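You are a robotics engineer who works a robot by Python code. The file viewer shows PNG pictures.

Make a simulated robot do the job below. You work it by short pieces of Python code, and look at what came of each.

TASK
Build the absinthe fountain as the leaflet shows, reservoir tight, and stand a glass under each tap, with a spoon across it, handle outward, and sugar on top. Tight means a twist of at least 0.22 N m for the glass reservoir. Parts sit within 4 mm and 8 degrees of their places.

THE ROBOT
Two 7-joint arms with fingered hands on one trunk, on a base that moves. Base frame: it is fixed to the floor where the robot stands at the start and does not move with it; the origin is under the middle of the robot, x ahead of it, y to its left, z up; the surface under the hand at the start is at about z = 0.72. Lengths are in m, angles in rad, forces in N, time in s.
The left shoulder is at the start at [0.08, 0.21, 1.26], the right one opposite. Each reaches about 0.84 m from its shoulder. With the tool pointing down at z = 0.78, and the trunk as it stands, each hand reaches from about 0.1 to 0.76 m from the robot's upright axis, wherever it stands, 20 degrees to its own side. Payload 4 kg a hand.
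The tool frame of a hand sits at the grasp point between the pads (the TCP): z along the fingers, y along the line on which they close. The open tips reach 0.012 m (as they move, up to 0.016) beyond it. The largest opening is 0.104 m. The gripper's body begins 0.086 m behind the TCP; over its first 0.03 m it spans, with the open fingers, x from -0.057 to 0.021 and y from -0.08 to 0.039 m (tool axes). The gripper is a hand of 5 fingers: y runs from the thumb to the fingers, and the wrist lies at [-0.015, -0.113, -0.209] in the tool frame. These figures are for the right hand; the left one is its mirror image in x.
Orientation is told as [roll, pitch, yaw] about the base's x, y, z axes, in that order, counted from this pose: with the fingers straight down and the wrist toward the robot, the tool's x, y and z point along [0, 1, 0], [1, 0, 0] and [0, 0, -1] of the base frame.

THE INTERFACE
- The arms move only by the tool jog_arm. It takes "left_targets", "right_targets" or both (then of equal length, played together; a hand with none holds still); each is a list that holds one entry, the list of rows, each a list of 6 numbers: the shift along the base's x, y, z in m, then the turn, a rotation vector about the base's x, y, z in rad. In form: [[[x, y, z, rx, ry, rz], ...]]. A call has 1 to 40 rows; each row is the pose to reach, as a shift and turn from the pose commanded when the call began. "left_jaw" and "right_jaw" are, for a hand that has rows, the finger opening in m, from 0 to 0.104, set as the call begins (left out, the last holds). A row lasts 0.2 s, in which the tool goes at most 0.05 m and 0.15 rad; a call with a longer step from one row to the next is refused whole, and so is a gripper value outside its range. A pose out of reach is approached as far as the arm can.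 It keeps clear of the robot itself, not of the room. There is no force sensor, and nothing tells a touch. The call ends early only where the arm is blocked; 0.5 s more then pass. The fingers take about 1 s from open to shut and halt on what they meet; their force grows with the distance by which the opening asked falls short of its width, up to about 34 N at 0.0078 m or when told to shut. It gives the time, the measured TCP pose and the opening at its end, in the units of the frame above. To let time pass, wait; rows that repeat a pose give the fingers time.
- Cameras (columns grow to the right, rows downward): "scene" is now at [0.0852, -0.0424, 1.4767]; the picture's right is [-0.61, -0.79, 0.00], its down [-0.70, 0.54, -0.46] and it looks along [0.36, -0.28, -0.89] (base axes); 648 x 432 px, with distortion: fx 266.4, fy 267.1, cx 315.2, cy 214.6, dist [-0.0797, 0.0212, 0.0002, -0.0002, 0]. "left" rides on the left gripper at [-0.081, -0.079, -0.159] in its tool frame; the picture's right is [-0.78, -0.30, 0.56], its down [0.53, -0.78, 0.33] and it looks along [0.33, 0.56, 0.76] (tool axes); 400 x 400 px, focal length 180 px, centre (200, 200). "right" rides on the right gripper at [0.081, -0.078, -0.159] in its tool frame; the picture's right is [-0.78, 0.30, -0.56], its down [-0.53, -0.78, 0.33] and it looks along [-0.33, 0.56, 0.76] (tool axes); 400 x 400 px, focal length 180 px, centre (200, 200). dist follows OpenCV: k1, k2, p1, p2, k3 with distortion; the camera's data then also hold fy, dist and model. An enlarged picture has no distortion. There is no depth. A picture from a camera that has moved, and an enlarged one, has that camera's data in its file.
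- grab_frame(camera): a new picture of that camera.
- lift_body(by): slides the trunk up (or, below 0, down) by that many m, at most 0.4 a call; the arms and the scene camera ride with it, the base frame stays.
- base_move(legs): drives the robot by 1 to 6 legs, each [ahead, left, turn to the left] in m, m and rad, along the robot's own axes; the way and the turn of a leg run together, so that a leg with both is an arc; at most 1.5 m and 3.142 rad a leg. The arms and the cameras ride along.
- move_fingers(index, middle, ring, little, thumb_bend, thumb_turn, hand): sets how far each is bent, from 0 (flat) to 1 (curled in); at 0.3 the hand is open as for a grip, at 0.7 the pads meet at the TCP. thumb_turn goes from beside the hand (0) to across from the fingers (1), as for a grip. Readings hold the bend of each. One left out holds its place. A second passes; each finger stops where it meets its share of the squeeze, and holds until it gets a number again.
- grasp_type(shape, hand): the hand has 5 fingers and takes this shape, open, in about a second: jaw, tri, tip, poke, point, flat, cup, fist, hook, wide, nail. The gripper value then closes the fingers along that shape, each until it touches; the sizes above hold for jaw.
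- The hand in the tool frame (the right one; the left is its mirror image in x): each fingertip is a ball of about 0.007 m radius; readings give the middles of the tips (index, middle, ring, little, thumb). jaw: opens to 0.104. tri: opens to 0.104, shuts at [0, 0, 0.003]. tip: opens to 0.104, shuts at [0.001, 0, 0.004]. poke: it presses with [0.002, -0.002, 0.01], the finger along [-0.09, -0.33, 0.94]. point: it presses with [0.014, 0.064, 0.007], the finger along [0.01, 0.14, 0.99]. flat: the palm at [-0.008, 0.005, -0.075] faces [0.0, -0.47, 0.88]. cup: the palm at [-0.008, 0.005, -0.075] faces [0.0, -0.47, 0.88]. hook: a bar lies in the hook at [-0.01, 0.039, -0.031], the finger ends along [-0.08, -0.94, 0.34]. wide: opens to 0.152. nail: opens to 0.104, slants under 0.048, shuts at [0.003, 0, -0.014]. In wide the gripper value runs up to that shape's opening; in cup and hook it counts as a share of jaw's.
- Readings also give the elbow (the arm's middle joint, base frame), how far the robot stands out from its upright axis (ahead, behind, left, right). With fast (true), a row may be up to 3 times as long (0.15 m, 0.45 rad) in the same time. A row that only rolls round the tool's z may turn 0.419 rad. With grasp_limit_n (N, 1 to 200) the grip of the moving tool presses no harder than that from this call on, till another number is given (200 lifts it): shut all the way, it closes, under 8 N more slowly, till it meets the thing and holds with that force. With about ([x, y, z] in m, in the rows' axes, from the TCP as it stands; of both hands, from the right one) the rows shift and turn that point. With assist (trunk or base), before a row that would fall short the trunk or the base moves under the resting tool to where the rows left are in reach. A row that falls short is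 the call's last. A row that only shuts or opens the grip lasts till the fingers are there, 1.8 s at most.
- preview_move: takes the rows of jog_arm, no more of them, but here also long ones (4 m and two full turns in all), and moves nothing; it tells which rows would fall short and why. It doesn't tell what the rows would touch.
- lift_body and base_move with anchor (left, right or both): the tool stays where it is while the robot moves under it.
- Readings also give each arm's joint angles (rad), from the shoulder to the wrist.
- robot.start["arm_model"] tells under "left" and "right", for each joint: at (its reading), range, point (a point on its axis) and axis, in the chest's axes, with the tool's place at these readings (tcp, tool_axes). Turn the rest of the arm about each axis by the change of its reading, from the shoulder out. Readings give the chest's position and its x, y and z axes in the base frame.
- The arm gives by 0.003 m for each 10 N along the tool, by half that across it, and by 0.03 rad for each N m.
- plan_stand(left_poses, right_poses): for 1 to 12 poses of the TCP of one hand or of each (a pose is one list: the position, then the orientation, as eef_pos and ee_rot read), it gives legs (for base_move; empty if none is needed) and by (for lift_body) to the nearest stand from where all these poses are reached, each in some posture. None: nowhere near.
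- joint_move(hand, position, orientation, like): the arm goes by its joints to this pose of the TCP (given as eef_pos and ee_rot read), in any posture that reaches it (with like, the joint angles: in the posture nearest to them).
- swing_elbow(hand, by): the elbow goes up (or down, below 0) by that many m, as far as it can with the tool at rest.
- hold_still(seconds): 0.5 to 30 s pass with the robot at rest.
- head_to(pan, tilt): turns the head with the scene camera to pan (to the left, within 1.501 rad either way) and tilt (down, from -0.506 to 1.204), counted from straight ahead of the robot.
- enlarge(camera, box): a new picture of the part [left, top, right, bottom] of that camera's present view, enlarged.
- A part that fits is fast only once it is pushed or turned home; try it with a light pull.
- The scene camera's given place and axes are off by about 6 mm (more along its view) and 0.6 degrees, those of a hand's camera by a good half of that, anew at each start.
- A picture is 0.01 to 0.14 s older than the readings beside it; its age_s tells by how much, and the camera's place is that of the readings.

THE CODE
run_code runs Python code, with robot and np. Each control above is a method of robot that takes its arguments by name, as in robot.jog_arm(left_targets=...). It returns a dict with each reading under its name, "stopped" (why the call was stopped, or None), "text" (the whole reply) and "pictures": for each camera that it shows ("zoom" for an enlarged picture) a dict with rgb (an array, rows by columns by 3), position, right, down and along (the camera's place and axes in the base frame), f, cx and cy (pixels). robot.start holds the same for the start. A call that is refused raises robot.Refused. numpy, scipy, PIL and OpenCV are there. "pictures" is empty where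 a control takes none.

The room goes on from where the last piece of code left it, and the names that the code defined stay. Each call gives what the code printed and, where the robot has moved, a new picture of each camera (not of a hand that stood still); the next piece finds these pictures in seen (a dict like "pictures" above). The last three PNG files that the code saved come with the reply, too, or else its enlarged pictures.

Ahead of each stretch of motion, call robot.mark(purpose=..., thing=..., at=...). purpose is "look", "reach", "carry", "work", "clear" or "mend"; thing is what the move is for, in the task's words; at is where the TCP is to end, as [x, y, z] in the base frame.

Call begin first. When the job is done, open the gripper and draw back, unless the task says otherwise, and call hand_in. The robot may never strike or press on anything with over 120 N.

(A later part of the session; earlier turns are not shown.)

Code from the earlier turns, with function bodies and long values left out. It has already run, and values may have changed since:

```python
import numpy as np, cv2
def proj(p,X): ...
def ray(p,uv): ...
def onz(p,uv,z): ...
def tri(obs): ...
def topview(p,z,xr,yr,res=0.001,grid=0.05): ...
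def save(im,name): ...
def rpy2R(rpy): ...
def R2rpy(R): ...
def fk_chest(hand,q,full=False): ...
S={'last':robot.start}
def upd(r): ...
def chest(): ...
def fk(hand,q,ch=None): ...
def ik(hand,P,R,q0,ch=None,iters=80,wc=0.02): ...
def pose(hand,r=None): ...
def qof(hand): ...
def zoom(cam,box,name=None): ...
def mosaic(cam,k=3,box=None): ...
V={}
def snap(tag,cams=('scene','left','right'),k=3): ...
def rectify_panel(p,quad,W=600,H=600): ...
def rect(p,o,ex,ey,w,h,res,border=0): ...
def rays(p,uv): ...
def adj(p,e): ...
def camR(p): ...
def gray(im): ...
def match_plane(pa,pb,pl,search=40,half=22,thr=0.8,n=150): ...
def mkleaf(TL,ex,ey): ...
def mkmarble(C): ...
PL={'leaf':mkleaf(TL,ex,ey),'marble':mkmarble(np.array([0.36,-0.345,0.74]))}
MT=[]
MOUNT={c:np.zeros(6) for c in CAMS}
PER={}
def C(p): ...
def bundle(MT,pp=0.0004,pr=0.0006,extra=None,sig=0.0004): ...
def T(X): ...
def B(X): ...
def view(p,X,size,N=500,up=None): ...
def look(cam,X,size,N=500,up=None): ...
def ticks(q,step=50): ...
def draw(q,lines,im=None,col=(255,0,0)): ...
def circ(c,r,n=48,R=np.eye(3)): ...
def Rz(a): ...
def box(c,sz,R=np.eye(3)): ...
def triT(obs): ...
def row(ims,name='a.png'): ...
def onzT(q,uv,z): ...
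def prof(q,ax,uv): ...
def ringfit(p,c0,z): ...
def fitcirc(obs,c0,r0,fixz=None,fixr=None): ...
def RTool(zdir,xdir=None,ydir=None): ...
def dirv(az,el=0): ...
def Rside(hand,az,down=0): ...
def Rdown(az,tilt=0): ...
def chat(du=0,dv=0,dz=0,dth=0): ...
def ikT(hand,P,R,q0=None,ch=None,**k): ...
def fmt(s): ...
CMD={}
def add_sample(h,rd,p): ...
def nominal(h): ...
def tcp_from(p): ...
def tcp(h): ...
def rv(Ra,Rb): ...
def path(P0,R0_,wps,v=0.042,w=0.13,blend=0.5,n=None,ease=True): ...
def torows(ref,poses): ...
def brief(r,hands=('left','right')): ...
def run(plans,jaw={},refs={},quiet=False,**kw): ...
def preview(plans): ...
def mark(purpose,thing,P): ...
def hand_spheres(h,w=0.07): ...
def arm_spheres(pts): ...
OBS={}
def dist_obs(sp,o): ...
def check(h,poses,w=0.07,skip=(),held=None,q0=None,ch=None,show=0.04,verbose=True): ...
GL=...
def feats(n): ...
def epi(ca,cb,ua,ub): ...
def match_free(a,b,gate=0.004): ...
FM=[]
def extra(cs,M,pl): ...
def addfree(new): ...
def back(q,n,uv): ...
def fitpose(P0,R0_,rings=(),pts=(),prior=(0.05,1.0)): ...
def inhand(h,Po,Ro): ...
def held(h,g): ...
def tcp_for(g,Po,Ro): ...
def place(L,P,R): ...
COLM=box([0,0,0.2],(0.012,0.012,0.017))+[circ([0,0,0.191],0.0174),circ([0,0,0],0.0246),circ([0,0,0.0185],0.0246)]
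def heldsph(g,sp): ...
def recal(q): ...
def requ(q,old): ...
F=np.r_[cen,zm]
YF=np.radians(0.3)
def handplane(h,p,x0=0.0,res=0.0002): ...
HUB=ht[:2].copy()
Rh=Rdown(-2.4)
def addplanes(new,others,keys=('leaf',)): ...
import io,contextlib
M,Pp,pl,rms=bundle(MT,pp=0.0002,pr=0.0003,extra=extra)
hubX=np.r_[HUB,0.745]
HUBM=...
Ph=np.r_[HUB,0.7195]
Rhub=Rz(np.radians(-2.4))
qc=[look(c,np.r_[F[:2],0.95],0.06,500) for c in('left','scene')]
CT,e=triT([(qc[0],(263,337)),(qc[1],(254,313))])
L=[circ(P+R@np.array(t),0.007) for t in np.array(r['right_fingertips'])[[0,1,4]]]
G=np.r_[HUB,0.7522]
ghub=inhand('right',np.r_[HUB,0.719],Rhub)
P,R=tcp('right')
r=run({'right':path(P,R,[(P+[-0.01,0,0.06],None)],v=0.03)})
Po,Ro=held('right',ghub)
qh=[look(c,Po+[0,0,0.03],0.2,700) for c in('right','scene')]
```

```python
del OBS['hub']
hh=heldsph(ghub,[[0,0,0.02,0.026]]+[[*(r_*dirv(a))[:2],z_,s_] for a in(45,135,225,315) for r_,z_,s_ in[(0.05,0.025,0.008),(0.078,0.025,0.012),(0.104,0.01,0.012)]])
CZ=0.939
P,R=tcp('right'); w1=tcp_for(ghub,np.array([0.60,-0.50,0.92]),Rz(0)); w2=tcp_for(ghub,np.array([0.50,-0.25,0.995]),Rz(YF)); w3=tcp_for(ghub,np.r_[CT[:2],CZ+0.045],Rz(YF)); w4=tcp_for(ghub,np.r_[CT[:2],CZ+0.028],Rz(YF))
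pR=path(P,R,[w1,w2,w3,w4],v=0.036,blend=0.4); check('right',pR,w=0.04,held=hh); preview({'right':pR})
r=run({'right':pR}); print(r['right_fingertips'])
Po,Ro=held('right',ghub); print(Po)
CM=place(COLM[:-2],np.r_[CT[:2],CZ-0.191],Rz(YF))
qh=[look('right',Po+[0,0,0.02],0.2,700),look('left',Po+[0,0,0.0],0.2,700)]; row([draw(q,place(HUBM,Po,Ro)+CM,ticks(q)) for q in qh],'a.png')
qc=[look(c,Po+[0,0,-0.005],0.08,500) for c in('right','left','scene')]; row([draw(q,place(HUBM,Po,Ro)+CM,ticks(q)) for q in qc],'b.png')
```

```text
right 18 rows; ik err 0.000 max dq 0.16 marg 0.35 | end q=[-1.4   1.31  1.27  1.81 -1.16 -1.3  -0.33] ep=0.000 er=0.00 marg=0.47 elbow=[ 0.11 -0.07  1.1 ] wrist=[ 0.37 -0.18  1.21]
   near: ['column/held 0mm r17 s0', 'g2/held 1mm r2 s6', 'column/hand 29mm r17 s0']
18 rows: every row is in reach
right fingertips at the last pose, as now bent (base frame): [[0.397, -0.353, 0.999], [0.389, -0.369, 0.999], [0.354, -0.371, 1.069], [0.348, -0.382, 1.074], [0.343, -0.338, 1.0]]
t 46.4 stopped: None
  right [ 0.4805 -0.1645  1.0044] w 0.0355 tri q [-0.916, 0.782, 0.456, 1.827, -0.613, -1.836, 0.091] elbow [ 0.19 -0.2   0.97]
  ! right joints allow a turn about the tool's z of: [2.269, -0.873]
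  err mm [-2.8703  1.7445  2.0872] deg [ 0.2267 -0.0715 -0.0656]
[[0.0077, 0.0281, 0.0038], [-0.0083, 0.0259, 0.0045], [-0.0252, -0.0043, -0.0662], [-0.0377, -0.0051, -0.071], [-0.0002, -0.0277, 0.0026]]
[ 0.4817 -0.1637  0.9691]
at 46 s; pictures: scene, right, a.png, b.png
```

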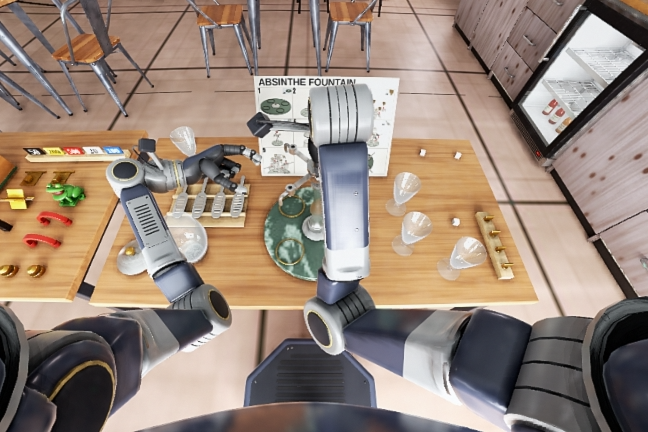

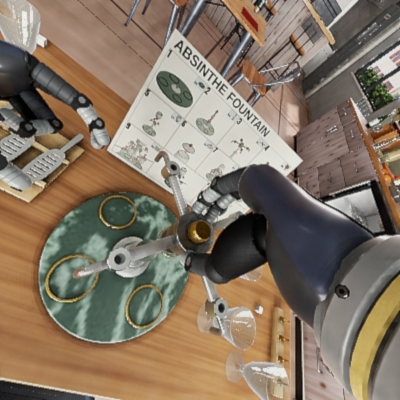

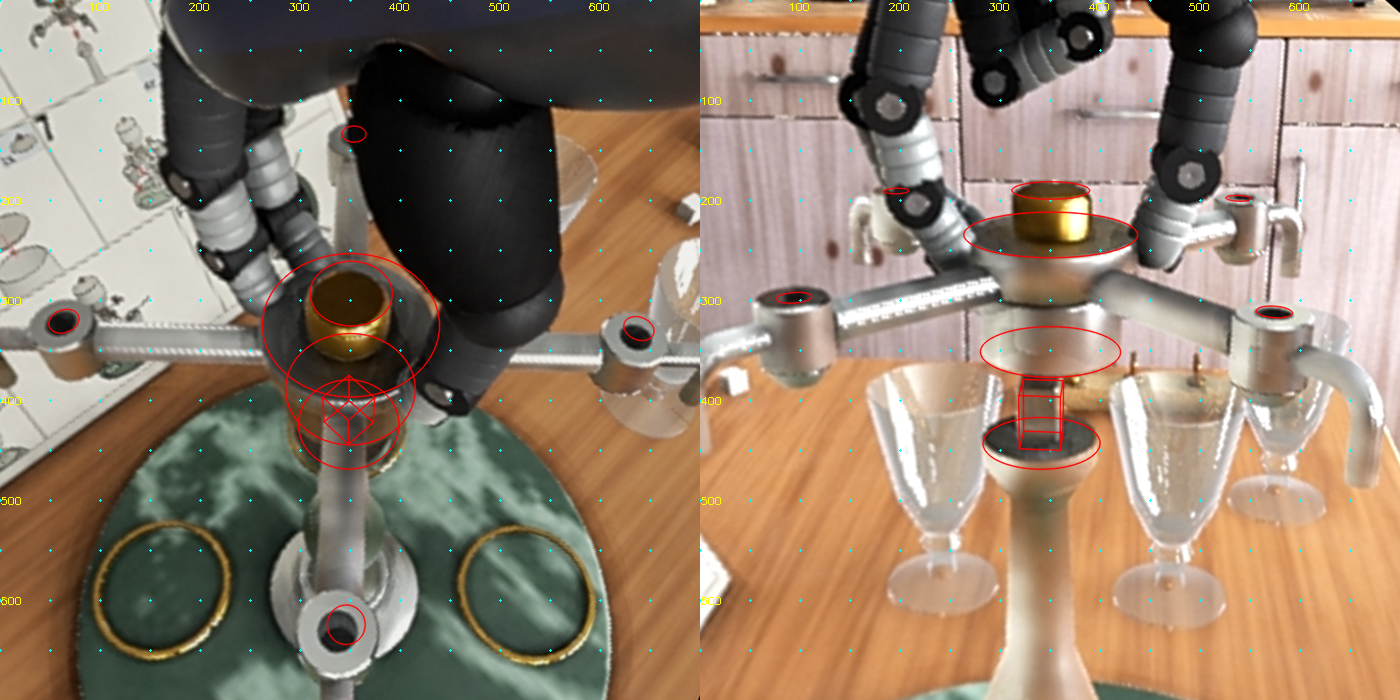

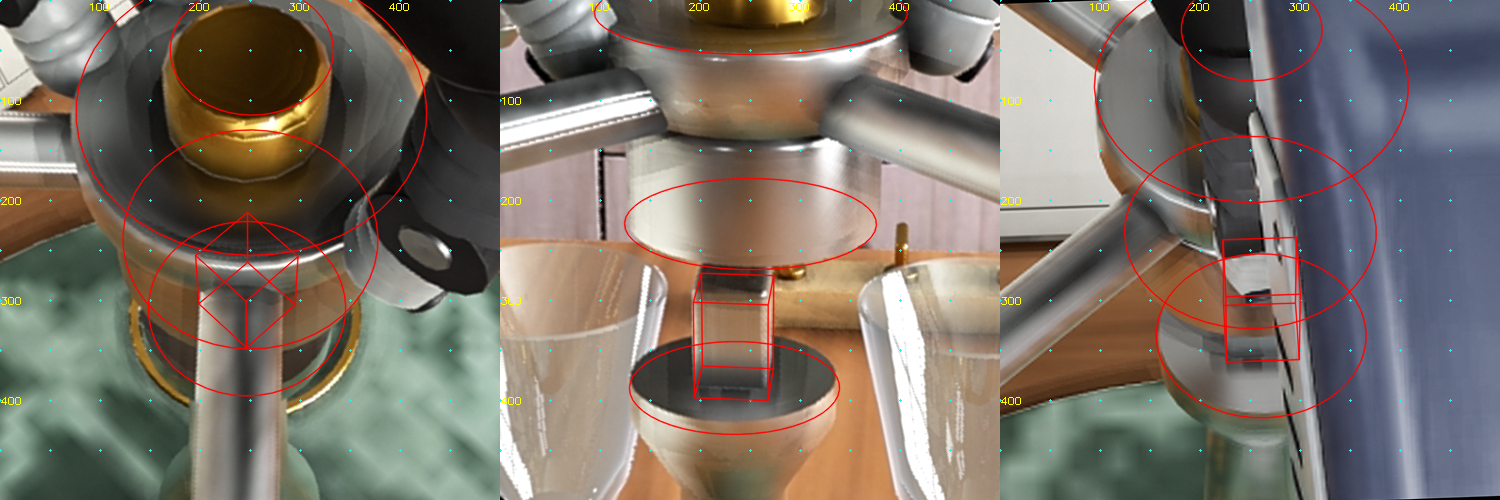

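```python
P,R=tcp('right'); Rt=Rz(YF)@ghub[1].T
r=run({'right':path(P,R,[(P+[0.0033,-0.0013,-0.008],Rt)],n=3)})
Po,Ro=held('right',ghub); print(Po)
qc=[look(c,np.r_[CT[:2],0.955],0.07,500) for c in('right','left','scene')]; row([draw(q,place(HUBM,Po,Ro)+CM,ticks(q)) for q in qc],'b.png')
a=look('scene',np.r_[GL['g2'],0.77],0.16,400); b=view(C('s4_scene'),np.r_[GL['g2'],0.77],0.16,400); row([ticks(a),ticks(b)],'a.png')
```

```text
t 47.3 stopped: None
  right [ 0.483  -0.1658  0.9954] w 0.0355 tri q [-0.915, 0.761, 0.464, 1.82, -0.599, -1.812, 0.099] elbow [ 0.19 -0.2   0.96]
  ! right joints allow a turn about the tool's z of: [2.443, -3.665]
  err mm [ 0.6529 -1.9733 -0.155 ] deg [ 0.1822  0.0819 -0.1925]
[ 0.4856 -0.167   0.9609]
at 47 s; pictures: scene, right, b.png, a.png
```

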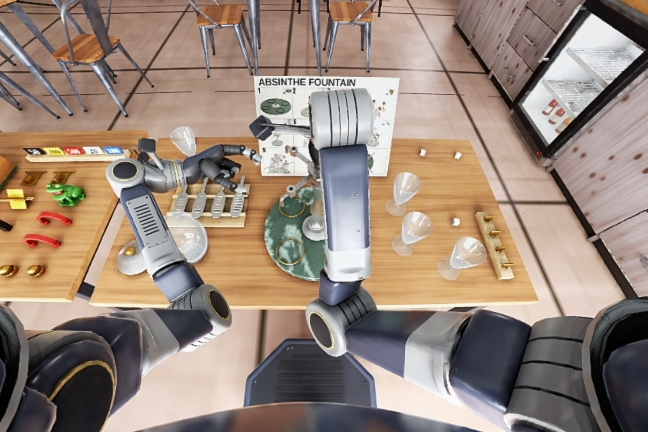

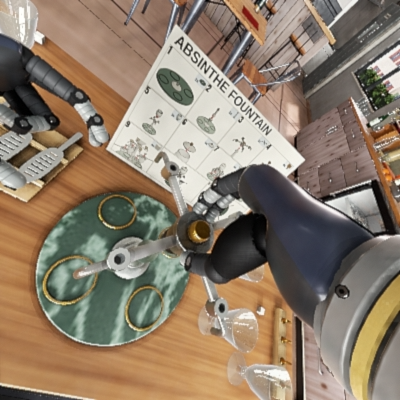

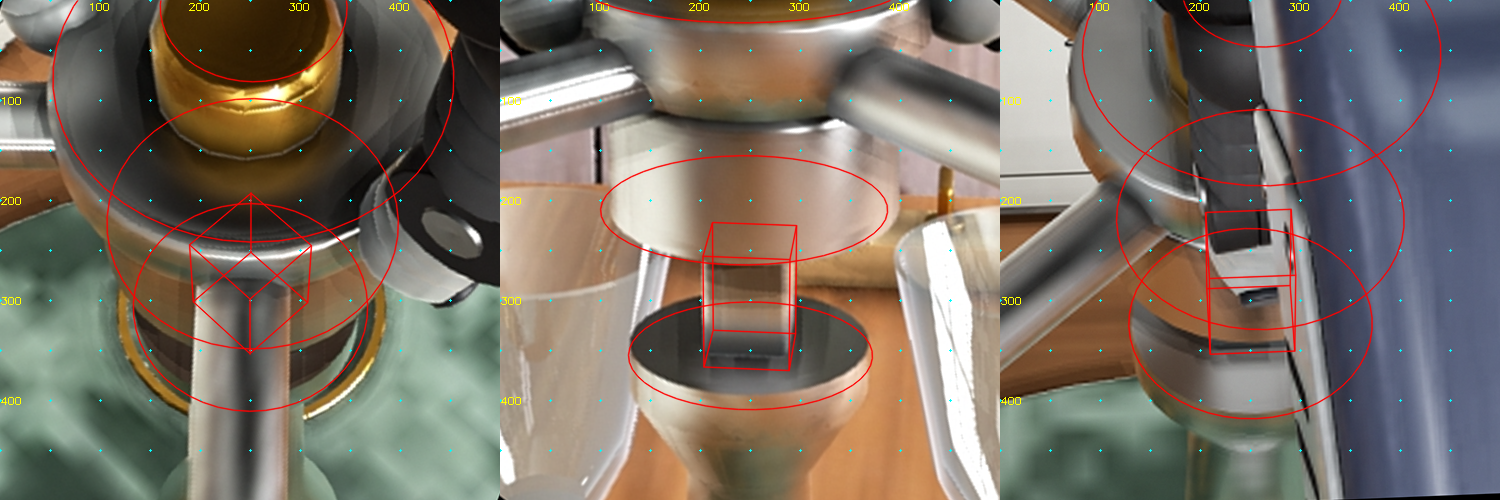

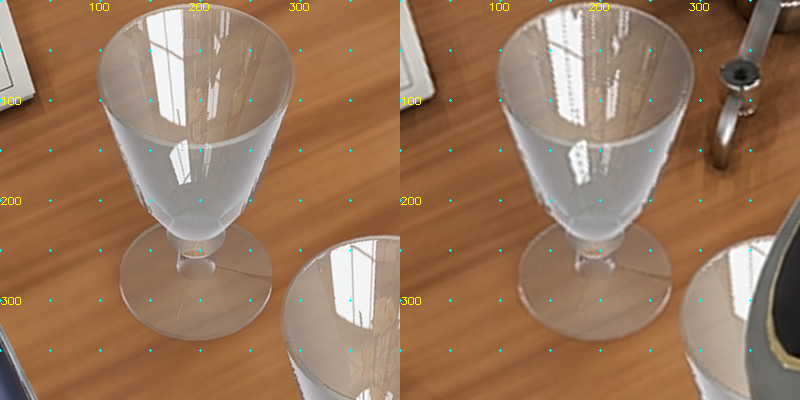

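```python
mark('work','tap hub',np.r_[CT[:2],0.973])
Pk,Rk=CMD['right']; r=run({'right':path(Pk,Rk,[(Pk+[0.0004,0,-0.012],None)],n=3)},refs={'right':(Pk,Rk)})
dz=tcp('right')[0][2]-CMD['right'][0][2]
if dz<0.0018:
    Pk,Rk=CMD['right']; r=run({'right':path(Pk,Rk,[(Pk+[0,0,-0.014],None)],n=4)},refs={'right':(Pk,Rk)})
print(r['right_fingertips']); Po,Ro=held('right',ghub); print(Po)
qc=[look(c,np.r_[CT[:2],0.955],0.07,500) for c in('right','left','scene')]; row([ticks(q) for q in qc],'b.png')
```

```text
t 48.2 stopped: None
  right [ 0.4852 -0.1665  0.9845] w 0.0355 tri q [-0.92, 0.73, 0.473, 1.819, -0.581, -1.782, 0.117] elbow [ 0.19 -0.21  0.96]
  ! right joints allow a turn about the tool's z of: [2.793, -3.665]
  err mm [ 1.6778 -0.7645 -0.1983] deg [0.1896 0.0346 0.0087]
t 49.4 stopped: None
  right [ 0.4849 -0.1651  0.9737] w 0.0355 tri q [-0.923, 0.696, 0.482, 1.817, -0.564, -1.751, 0.134] elbow [ 0.18 -0.21  0.95]
  ! right joints allow a turn about the tool's z of: [2.793, -1.222]
  err mm [ 1.5052 -1.6083  6.4172] deg [ 0.2515 -0.3198 -0.1913]
[[0.008, 0.0257, 0.0033], [-0.0083, 0.0259, 0.0045], [-0.0252, -0.0043, -0.0662], [-0.0377, -0.0051, -0.071], [-0.0002, -0.0277, 0.0026]]
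[ 0.4871 -0.1666  0.9415]
at 49 s; pictures: scene, right, b.png
```

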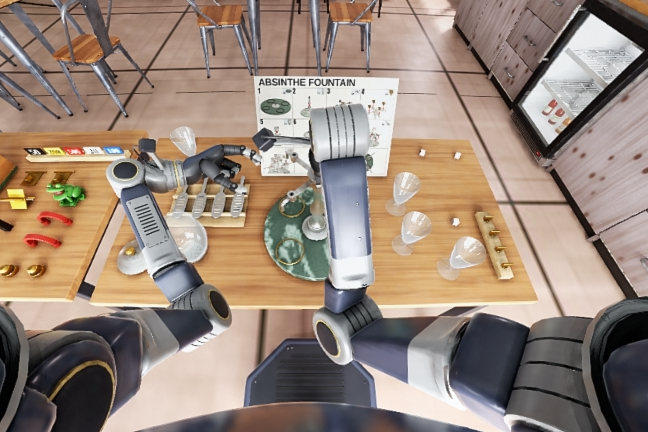

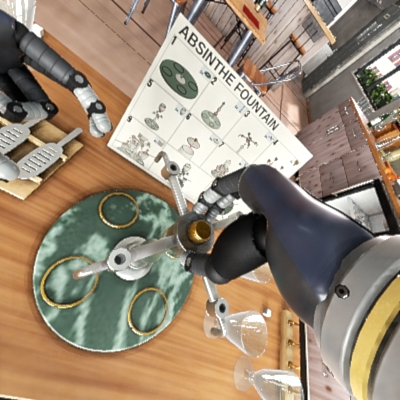

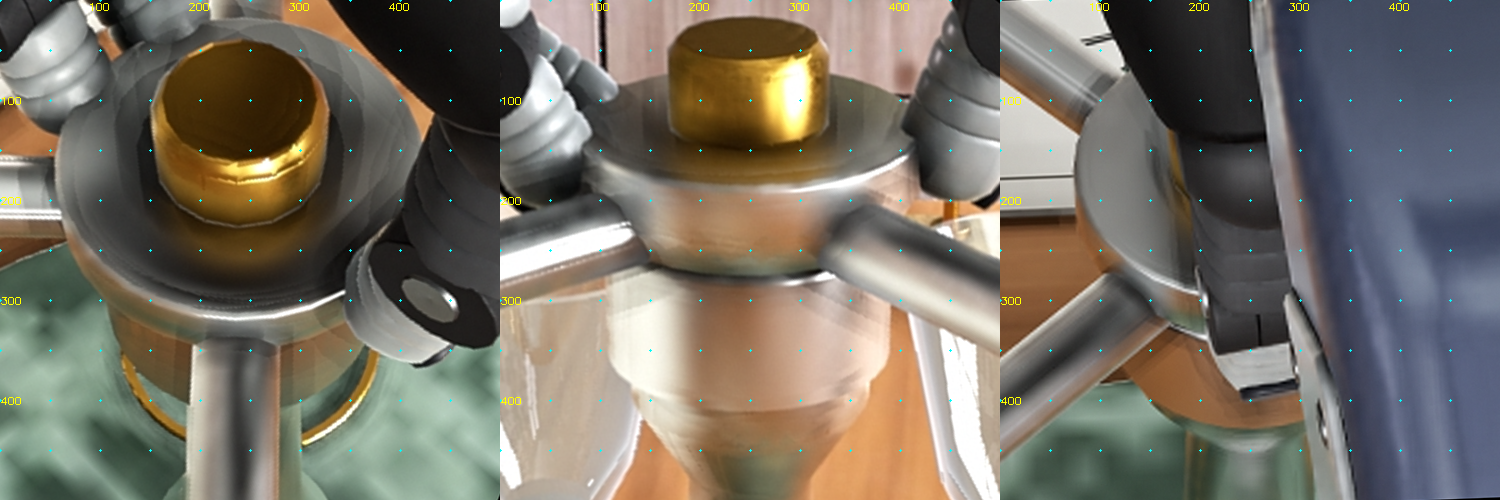

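```python
keyX=np.array([0.44,-0.69,0.75])
qk=[look('scene',keyX,0.22,800),look('right',keyX,0.22,800)]; row([ticks(q) for q in qk],'a.png')
qk2=[look('scene',keyX+[0.075,0,0],0.06,500),look('right',keyX+[0.075,0,0],0.06,500),view(C('s0_right'),keyX+[0.075,0,0],0.06,500)]; row([ticks(q) for q in qk2],'b.png')
```

```text
at 49 s; pictures: a.png, b.png
```

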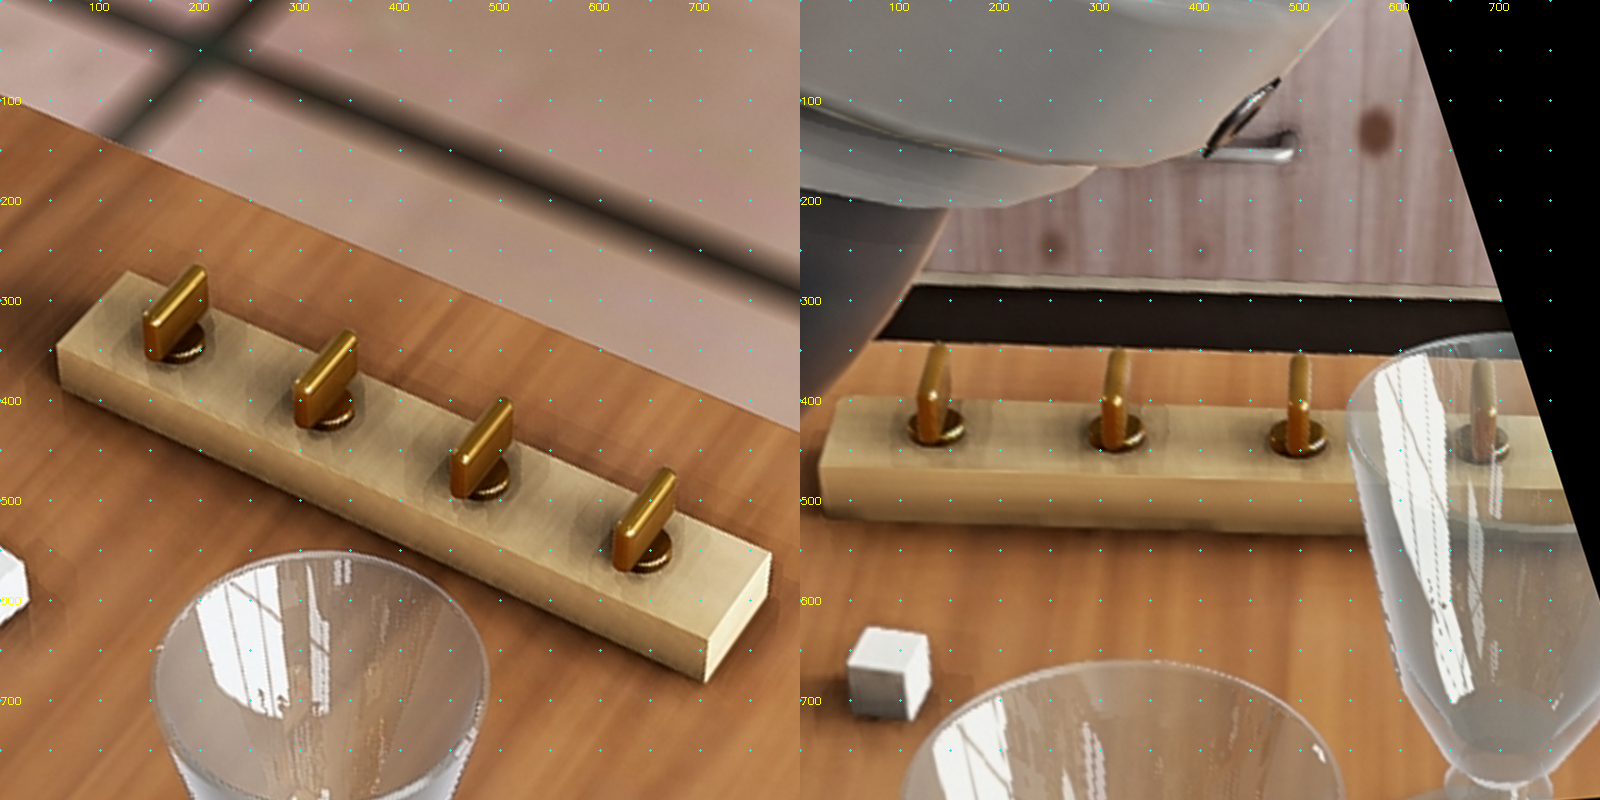

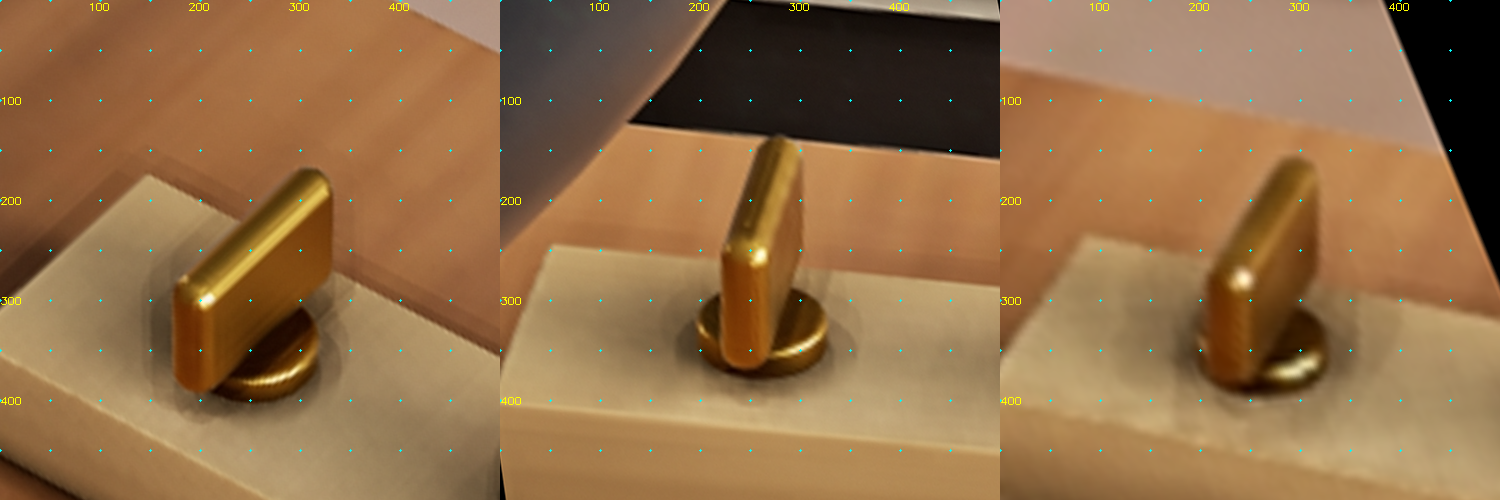

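```python
a,e=triT([(qk2[0],(194,287)),(qk2[1],(245,246)),(qk2[2],(232,271))]); b,e2=triT([(qk2[0],(313,174)),(qk2[1],(281,139)),(qk2[2],(298,161))]); print(a,e,b,e2,np.linalg.norm(a-b))
c,e=triT([(qk2[0],(196,385)),(qk2[1],(245,363))]); print('blade bottom',c,e)
d,e=triT([(qk2[0],(255,341)),(qk2[1],(262,320)),(qk2[2],(264,343))]); print('collar',d,e)
print('rack',triT([(qk2[0],(147,175)),(qk2[1],(53,244)),(qk2[2],(84,235))]),triT([(qk[0],(60,388)),(qk[1],(22,516))]))
KZ=(a[2]+b[2])/2
KEYS=[]
for p1,p2,p3,p4 in [((152,315),(199,268),(130,393),(140,344)),((303,386),(347,334),(312,398),(319,349)),((460,459),(504,401),(498,404),(500,354)),((623,529),(666,471),(686,411),(684,359))]:
    k=triT([(qk[0],np.mean([p1,p2],0)),(qk[1],np.mean([p3,p4],0))])[0]; k1=onzT(qk[0],p1,KZ); k2=onzT(qk[0],p2,KZ); KEYS.append((k1+k2)/2); print(k,(k1+k2)/2,np.degrees(np.arctan2(*(k1-k2)[[1,0]])))
OBS['hub']=('cyl',CT,0.024,0.94,0.987)
for a_ in(45,135,225,315): OBS['arm%d'%a_]=('cap',np.r_[CT[:2],0.966],np.r_[CT[:2],0.966]+0.105*dirv(a_),0.009); OBS['spout%d'%a_]=('cap',np.r_[CT[:2],0.966]+0.105*dirv(a_),np.r_[CT[:2],0.945]+0.105*dirv(a_),0.004)
Rk0=Rdown(0)
for k in KEYS: check('right',[(np.r_[k[:2],0.752],Rk0)]*4,w=0.03,skip=('keys','table'),show=0.05)
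for a_ in(45,135,225,315): check('right',[(np.r_[CT[:2],0.99]+0.078*dirv(a_),Rk0)]*4,w=0.03,show=0.03)
```

```text
[ 0.5119 -0.6746  0.7587] [0.7084 1.6719 0.9672] [ 0.5119 -0.6977  0.7596] [0.8887 1.6163 0.7705] 0.023194028465485513
blade bottom [ 0.512  -0.6746  0.7429] [1.2406 1.2406]
collar [ 0.512  -0.6863  0.7407] [1.0282 1.9168 0.9438]
rack (array([ 0.5417, -0.7033,  0.7382]), array([1.037 , 1.4093, 0.6457])) (array([ 0.542 , -0.6674,  0.7214]), array([1.4945, 1.4945]))
[ 0.5117 -0.6859  0.7594] [ 0.511  -0.6855  0.7592] 88.55370378792159
[ 0.4619 -0.6854  0.7595] [ 0.4609 -0.6848  0.7592] 91.211606575044
[ 0.412  -0.6856  0.7594] [ 0.4107 -0.6846  0.7592] 92.00970799211115
[ 0.362  -0.6857  0.7596] [ 0.3613 -0.6853  0.7592] 90.6374500754784
right 4 rows; ik err 0.000 max dq 1.37 marg 0.79 | end q=[ 0.43  0.79  0.89  0.9   0.02 -1.22 -1.24] ep=0.000 er=0.00 marg=0.79 elbow=[ 0.27 -0.43  0.97] wrist=[ 0.4  -0.7   0.96]
   near: []
right 4 rows; ik err 0.000 max dq 1.44 marg 0.67 | end q=[ 0.41  0.69  0.95  1.08  0.07 -1.33 -1.3 ] ep=0.000 er=0.00 marg=0.67 elbow=[ 0.25 -0.41  0.95] wrist=[ 0.35 -0.7   0.96]
   near: ['g3/hand 47mm r0 s28']
right 4 rows; ik err 0.000 max dq 1.51 marg 0.57 | end q=[ 0.45  0.57  0.91  1.22  0.18 -1.43 -1.33] ep=0.000 er=0.00 marg=0.58 elbow=[ 0.22 -0.41  0.93] wrist=[ 0.3  -0.7   0.96]
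   near: []
right 4 rows; ik err 0.000 max dq 1.59 marg 0.47 | end q=[ 0.49  0.49  0.93  1.33  0.24 -1.52 -1.39] ep=0.000 er=0.00 marg=0.49 elbow=[ 0.2  -0.41  0.92] wrist=[ 0.25 -0.7   0.96]
   near: []
right 4 rows; ik err 0.000 max dq 0.34 marg 0.40 | end q=[-1.1   1.03  0.8   1.48 -0.87 -1.5   0.06] ep=0.000 er=0.00 marg=0.51 elbow=[ 0.18 -0.13  1.03] wrist=[ 0.43 -0.13  1.2 ]
   near: ['arm45/hand 6mm r0 s0', 'spout45/hand 12mm r0 s0']
right 4 rows; ik err 0.000 max dq 0.29 marg 0.21 | end q=[-1.42  0.88  0.85  1.85 -0.95 -1.65  0.08] ep=0.000 er=0.00 marg=0.35 elbow=[ 0.1  -0.13  0.99] wrist=[ 0.32 -0.13  1.2 ]
   near: ['hub/hand -6mm r0 s8', 'arm135/hand 4mm r0 s4', 'arm45/hand 9mm r0 s8', 'spout135/hand 16mm r0 s16', 'arm225/hand 17mm r0 s8', 'arm315/hand 17mm r0 s8', 'column/hand 18mm r0 s8']
right 4 rows; ik err 0.000 max dq 0.28 marg 0.14 | end q=[-1.37  0.97  1.12  2.09 -0.91 -1.61 -0.36] ep=0.000 er=0.00 marg=0.40 elbow=[ 0.11 -0.12  1.02] wrist=[ 0.32 -0.24  1.2 ]
   near: ['arm225/hand 6mm r0 s0', 'spout225/hand 16mm r0 s16', 'hub/hand 26mm r0 s0']
right 4 rows; ik err 0.000 max dq 0.25 marg 0.33 | end q=[-1.01  1.03  0.98  1.7  -0.8  -1.53 -0.29] ep=0.000 er=0.00 marg=0.48 elbow=[ 0.2  -0.13  1.03] wrist=[ 0.43 -0.24  1.2 ]
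   near: ['arm315/hand 4mm r0 s4', 'spout315/hand 10mm r0 s4']
at 49 s; pictures: none, as the robot has not moved
```

```python
SHAPE={'left':'tri','right':'tri'}
def hand_spheres(h,w=0.07):
    s=[]; sh=S['last'][h+'_shape']; nopen={'tri':2,'tip':1,'nail':1}.get(sh,4)
    xs={2:(0.0088,-0.0088,-0.025,-0.037),1:(0.001,-0.011,-0.025,-0.037),4:(0.006,-0.011,-0.028,-0.043)}[nopen]
    for i,x in enumerate(xs):
        if i<nopen:
            y=w/2+0.007; dz=-0.02 if i==3 else 0
            yp=0.0255+(y-0.009)*0.72; yd=0.0166+(y-0.009)*0.9
            s+=[[x,y,0.003+dz,0.008],[x,yd,-0.010+dz,0.009],[x,yp,-0.034+dz/2,0.010],[x,(yp+0.028)/2,-0.055,0.010]]
        else: s+=[[x,-0.006,-0.058,0.008],[x,-0.002,-0.045,0.009],[x,0.018,-0.036,0.010],[x,0.025,-0.055,0.010]]
    y=w/2+0.007
    s+=[[0,-y,0.003,0.009],[0,-(0.012+(y-0.007)*0.95),-0.016,0.010],[0,-(0.026+(y-0.007)*0.55),-0.045,0.013],[0,-(0.03+(y-0.007)*0.3),-0.072,0.018]]
    for x in(0,-0.035):
        for y,z in[(0.014,-0.09),(-0.02,-0.115),(-0.05,-0.135)]: s.append([x,y,z,0.024])
    s+= [[-0.015,-0.083,-0.169,0.05],[-0.015,-0.113,-0.209,0.055],[0.085,-0.085,-0.168,0.032],[0.05,-0.1,-0.19,0.02]]
    s=np.array(s)
    if h=='left': s[:,0]*=-1
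    return s
mark('clear','tap hub',np.r_[CT[:2],1.02])
Pk,Rk=CMD['right']; r=run({'right':path(Pk,Rk,[(Pk+[-0.001,0.001,0.006],None)],n=1)},refs={'right':(Pk,Rk)},quiet=True)
Pk,Rk=CMD['right']; r=run({'right':[(Pk,Rk)]*2+path(Pk,Rk,[(Pk+[0,0,0.045],None)],n=3)},refs={'right':(Pk,Rk)},jaw={'right':0.06})
KEYS=[np.array([u_,-0.6853,0.738]) for u_ in(0.5113,0.4613,0.4113,0.3613)]
P,R=tcp('right'); pR=path(P,R,[([0.49,-0.32,1.02],None),([0.505,-0.64,0.90],Rk0),(np.r_[KEYS[0][:2],0.81],Rk0),(np.r_[KEYS[0][:2],0.785],Rk0)],blend=0.5); check('right',pR,w=0.024); preview({'right':pR})
qs_=[look(c,np.r_[CT[:2],0.97],0.24,700) for c in('left','right')]; row([draw(q,place(HUBM,np.r_[CT[:2],0.94],Rz(YF)),ticks(q)) for q in qs_],'a.png')
```

```text
t 52.2 stopped: None
  right [ 0.4845 -0.1638  1.0201] w 0.0613 tri q [-0.89, 0.834, 0.426, 1.805, -0.632, -1.871, 0.072] elbow [ 0.21 -0.19  0.97]
  ! right joints allow a turn about the tool's z of: [2.094, -0.873]
  err mm [ 1.447  -0.5293 -0.694 ] deg [-0.4035  0.1219 -0.1001]
right 17 rows; ik err 0.000 max dq 0.23 marg 0.22 | end q=[ 0.28  1.04  1.43  0.99 -0.4  -1.26 -1.45] ep=0.000 er=0.00 marg=0.75 elbow=[ 0.33 -0.41  1.04] wrist=[ 0.4  -0.7   0.99]
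   near: ['keys/hand 11mm r16 s16', 'hub/hand 21mm r0 s16', 'arm225/hand 33mm r0 s16', 'arm315/hand 34mm r0 s4', 'arm45/hand 36mm r0 s0', 'arm135/hand 36mm r0 s16']
17 rows: every row is in reach
right fingertips at the last pose, as now bent (base frame): [[0.214, -0.844, 0.781], [0.207, -0.859, 0.781], [0.16, -0.856, 0.841], [0.155, -0.865, 0.847], [0.143, -0.82, 0.782]]
at 52 s; pictures: scene, right, a.png
```

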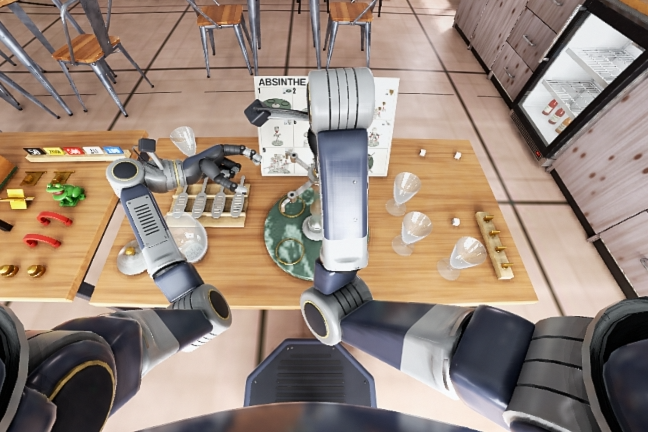

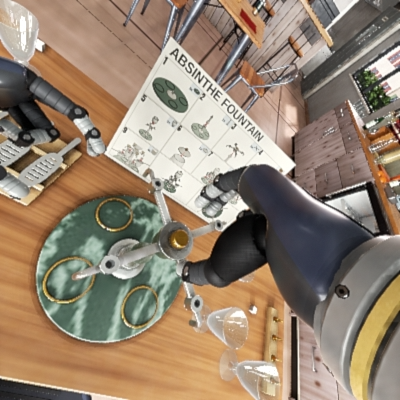

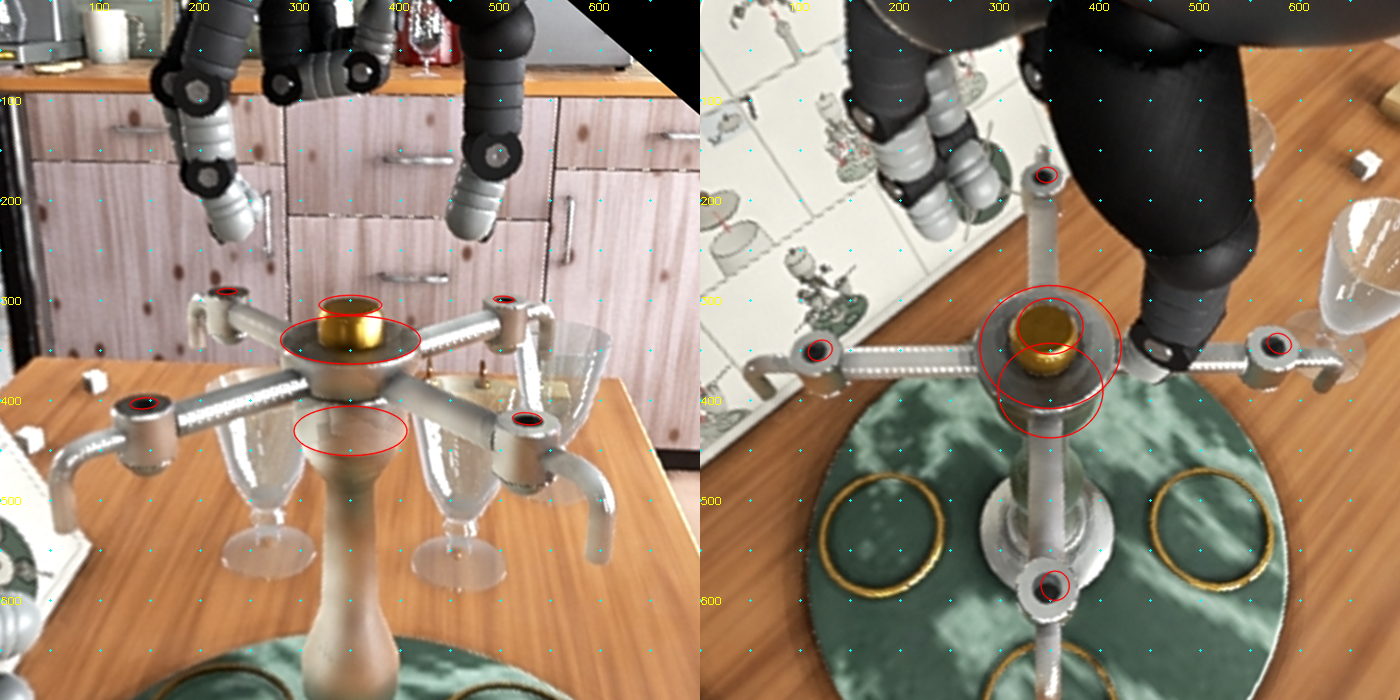

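```python
mark('reach','tap key',np.r_[KEYS[0][:2],0.754])
r=run({'right':pR},jaw={'right':0.026})
KEYM=box([0,0,0.0125],(0.006,0.026,0.018))+[circ([0,0,0.003],0.008),circ([0,0,0],0.008)]
PINM=[circ([0,0,-0.012],0.0035)]
def tips(h):
    P,R=tcp(h); return [circ(P+R@np.array(t),0.007) for t in np.array(S['last'][h+'_fingertips'])[[0,1,4]]]
K=KEYS[0]; qk=[look(c,K+[0,0,0.02],0.09,600) for c in('right','scene')]; row([draw(q,place(KEYM,K,np.eye(3))+tips('right'),ticks(q)) for q in qk],'a.png')
```

```text
t 56.6 stopped: None
  right [ 0.5095 -0.6842  0.786 ] w 0.0255 tri q [0.387, 0.808, 0.911, 1.028, -0.01, -1.335, -1.199] elbow [ 0.28 -0.42  0.98]
  ! right joints allow a turn about the tool's z of: [2.443, -0.873]
  err mm [-0.0731  1.0052  0.5034] deg [0.3275 0.1444 0.0217]
at 57 s; pictures: scene, right, a.png
```

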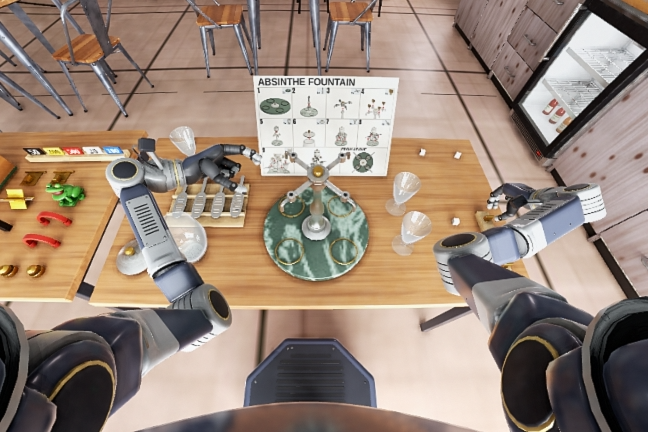

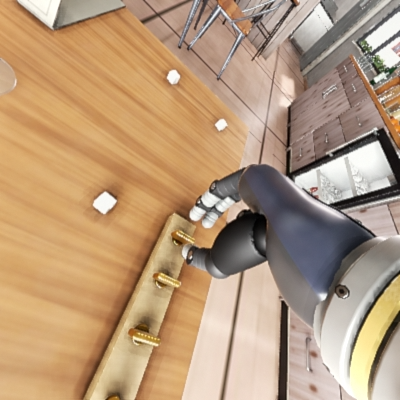

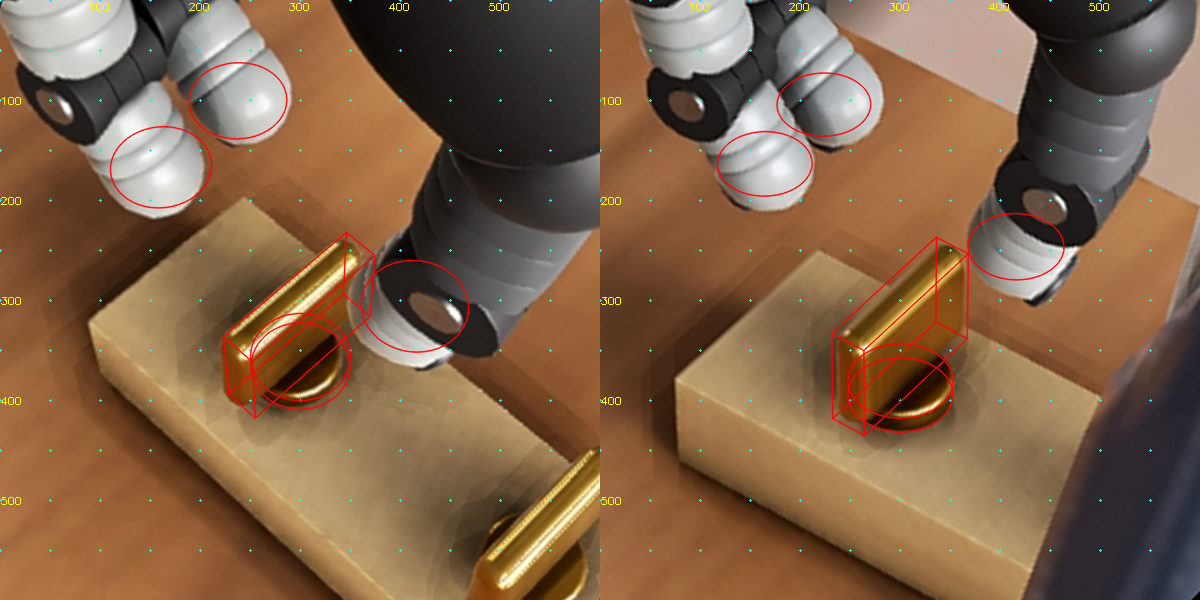

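```python
V['s5_scene']=mosaic('scene',6,box=[270,135,370,285])
qs_=[view(C('s5_scene'),np.r_[CT[:2],0.972],0.17,800),look('left',np.r_[CT[:2],0.972],0.19,800)]; row([draw(q,place(HUBM,np.r_[CT[:2],0.94],Rz(YF)),ticks(q)) for q in qs_],'b.png')
def pick_key(K,dxy=(0,0)):
    G=np.r_[K[:2]+dxy,0.7545]; P,R=tcp('right')
    run({'right':path(P,R,[(G+[0,0,0.012],Rk0),(G,Rk0)],v=0.02)})
    Pk,Rk=CMD['right']; r=run({'right':[(Pk,Rk)]},refs={'right':(Pk,Rk)},jaw={'right':0.0},grasp_limit_n=12); print(r['right_fingertips'])
    g=inhand('right',np.r_[K[:2]+dxy,K[2]],np.eye(3))
    return g
gk=pick_key(KEYS[0],np.array([0.0003,0.0003]))
SO={a_:np.r_[CT[:2],0.9725]+0.078*dirv(a_+0.3) for a_ in(45,135,225,315)}
mark('carry','tap key',SO[45]+[0,0,0.0165])
Pk,Rk=CMD['right']; r=run({'right':path(Pk,Rk,[(Pk+[0,0,0.04],None)],v=0.02)},refs={'right':(Pk,Rk)}); print(r['right_fingertips'])
Po,Ro=held('right',gk); qk=[look(c,Po+[0,0,0.005],0.06,500) for c in('right','scene','left')]; row([draw(q,place(KEYM+PINM,Po,Ro),ticks(q)) for q in qk],'a.png')
```

```text
t 57.7 stopped: None
  right [ 0.5096 -0.6863  0.7539] w 0.0255 tri q [0.412, 0.78, 0.916, 0.944, 0.019, -1.243, -1.243] elbow [ 0.27 -0.43  0.97]
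  ! right joints allow a turn about the tool's z of: [2.269, -0.698]
  err mm [-0.444  -2.9583  0.0335] deg [-0.1106 -0.2267  0.0651]
t 59.4 stopped: None
  right [ 0.51   -0.686   0.7539] w 0.0016 tri q [0.41, 0.78, 0.916, 0.944, 0.021, -1.243, -1.243] elbow [ 0.27 -0.43  0.97]
  ! right joints allow a turn about the tool's z of: [2.269, -0.698]
  err mm [-0.0258 -2.75   -0.0922] deg [-0.1346 -0.2555  0.077 ]
[[0.009, 0.0062, 0.004], [-0.0071, 0.0076, 0.0048], [-0.0256, -0.0069, -0.059], [-0.0346, -0.0082, -0.0654], [-0.0005, -0.0087, 0.0033]]
t 60.6 stopped: None
  right [ 0.5078 -0.6857  0.7958] w 0.0012 tri q [0.387, 0.805, 0.892, 1.058, 0.002, -1.356, -1.19] elbow [ 0.28 -0.43  0.97]
  ! right joints allow a turn about the tool's z of: [2.443, -0.873]
  err mm [-1.2087 -1.1444  1.5997] deg [-0.2033 -0.2518 -0.0396]
[[0.0098, 0.0063, 0.0034], [-0.0071, 0.0076, 0.0048], [-0.0253, -0.0037, -0.0665], [-0.0374, -0.0045, -0.07], [0.0008, -0.009, 0.0024]]
at 61 s; pictures: scene, right, b.png, a.png
```

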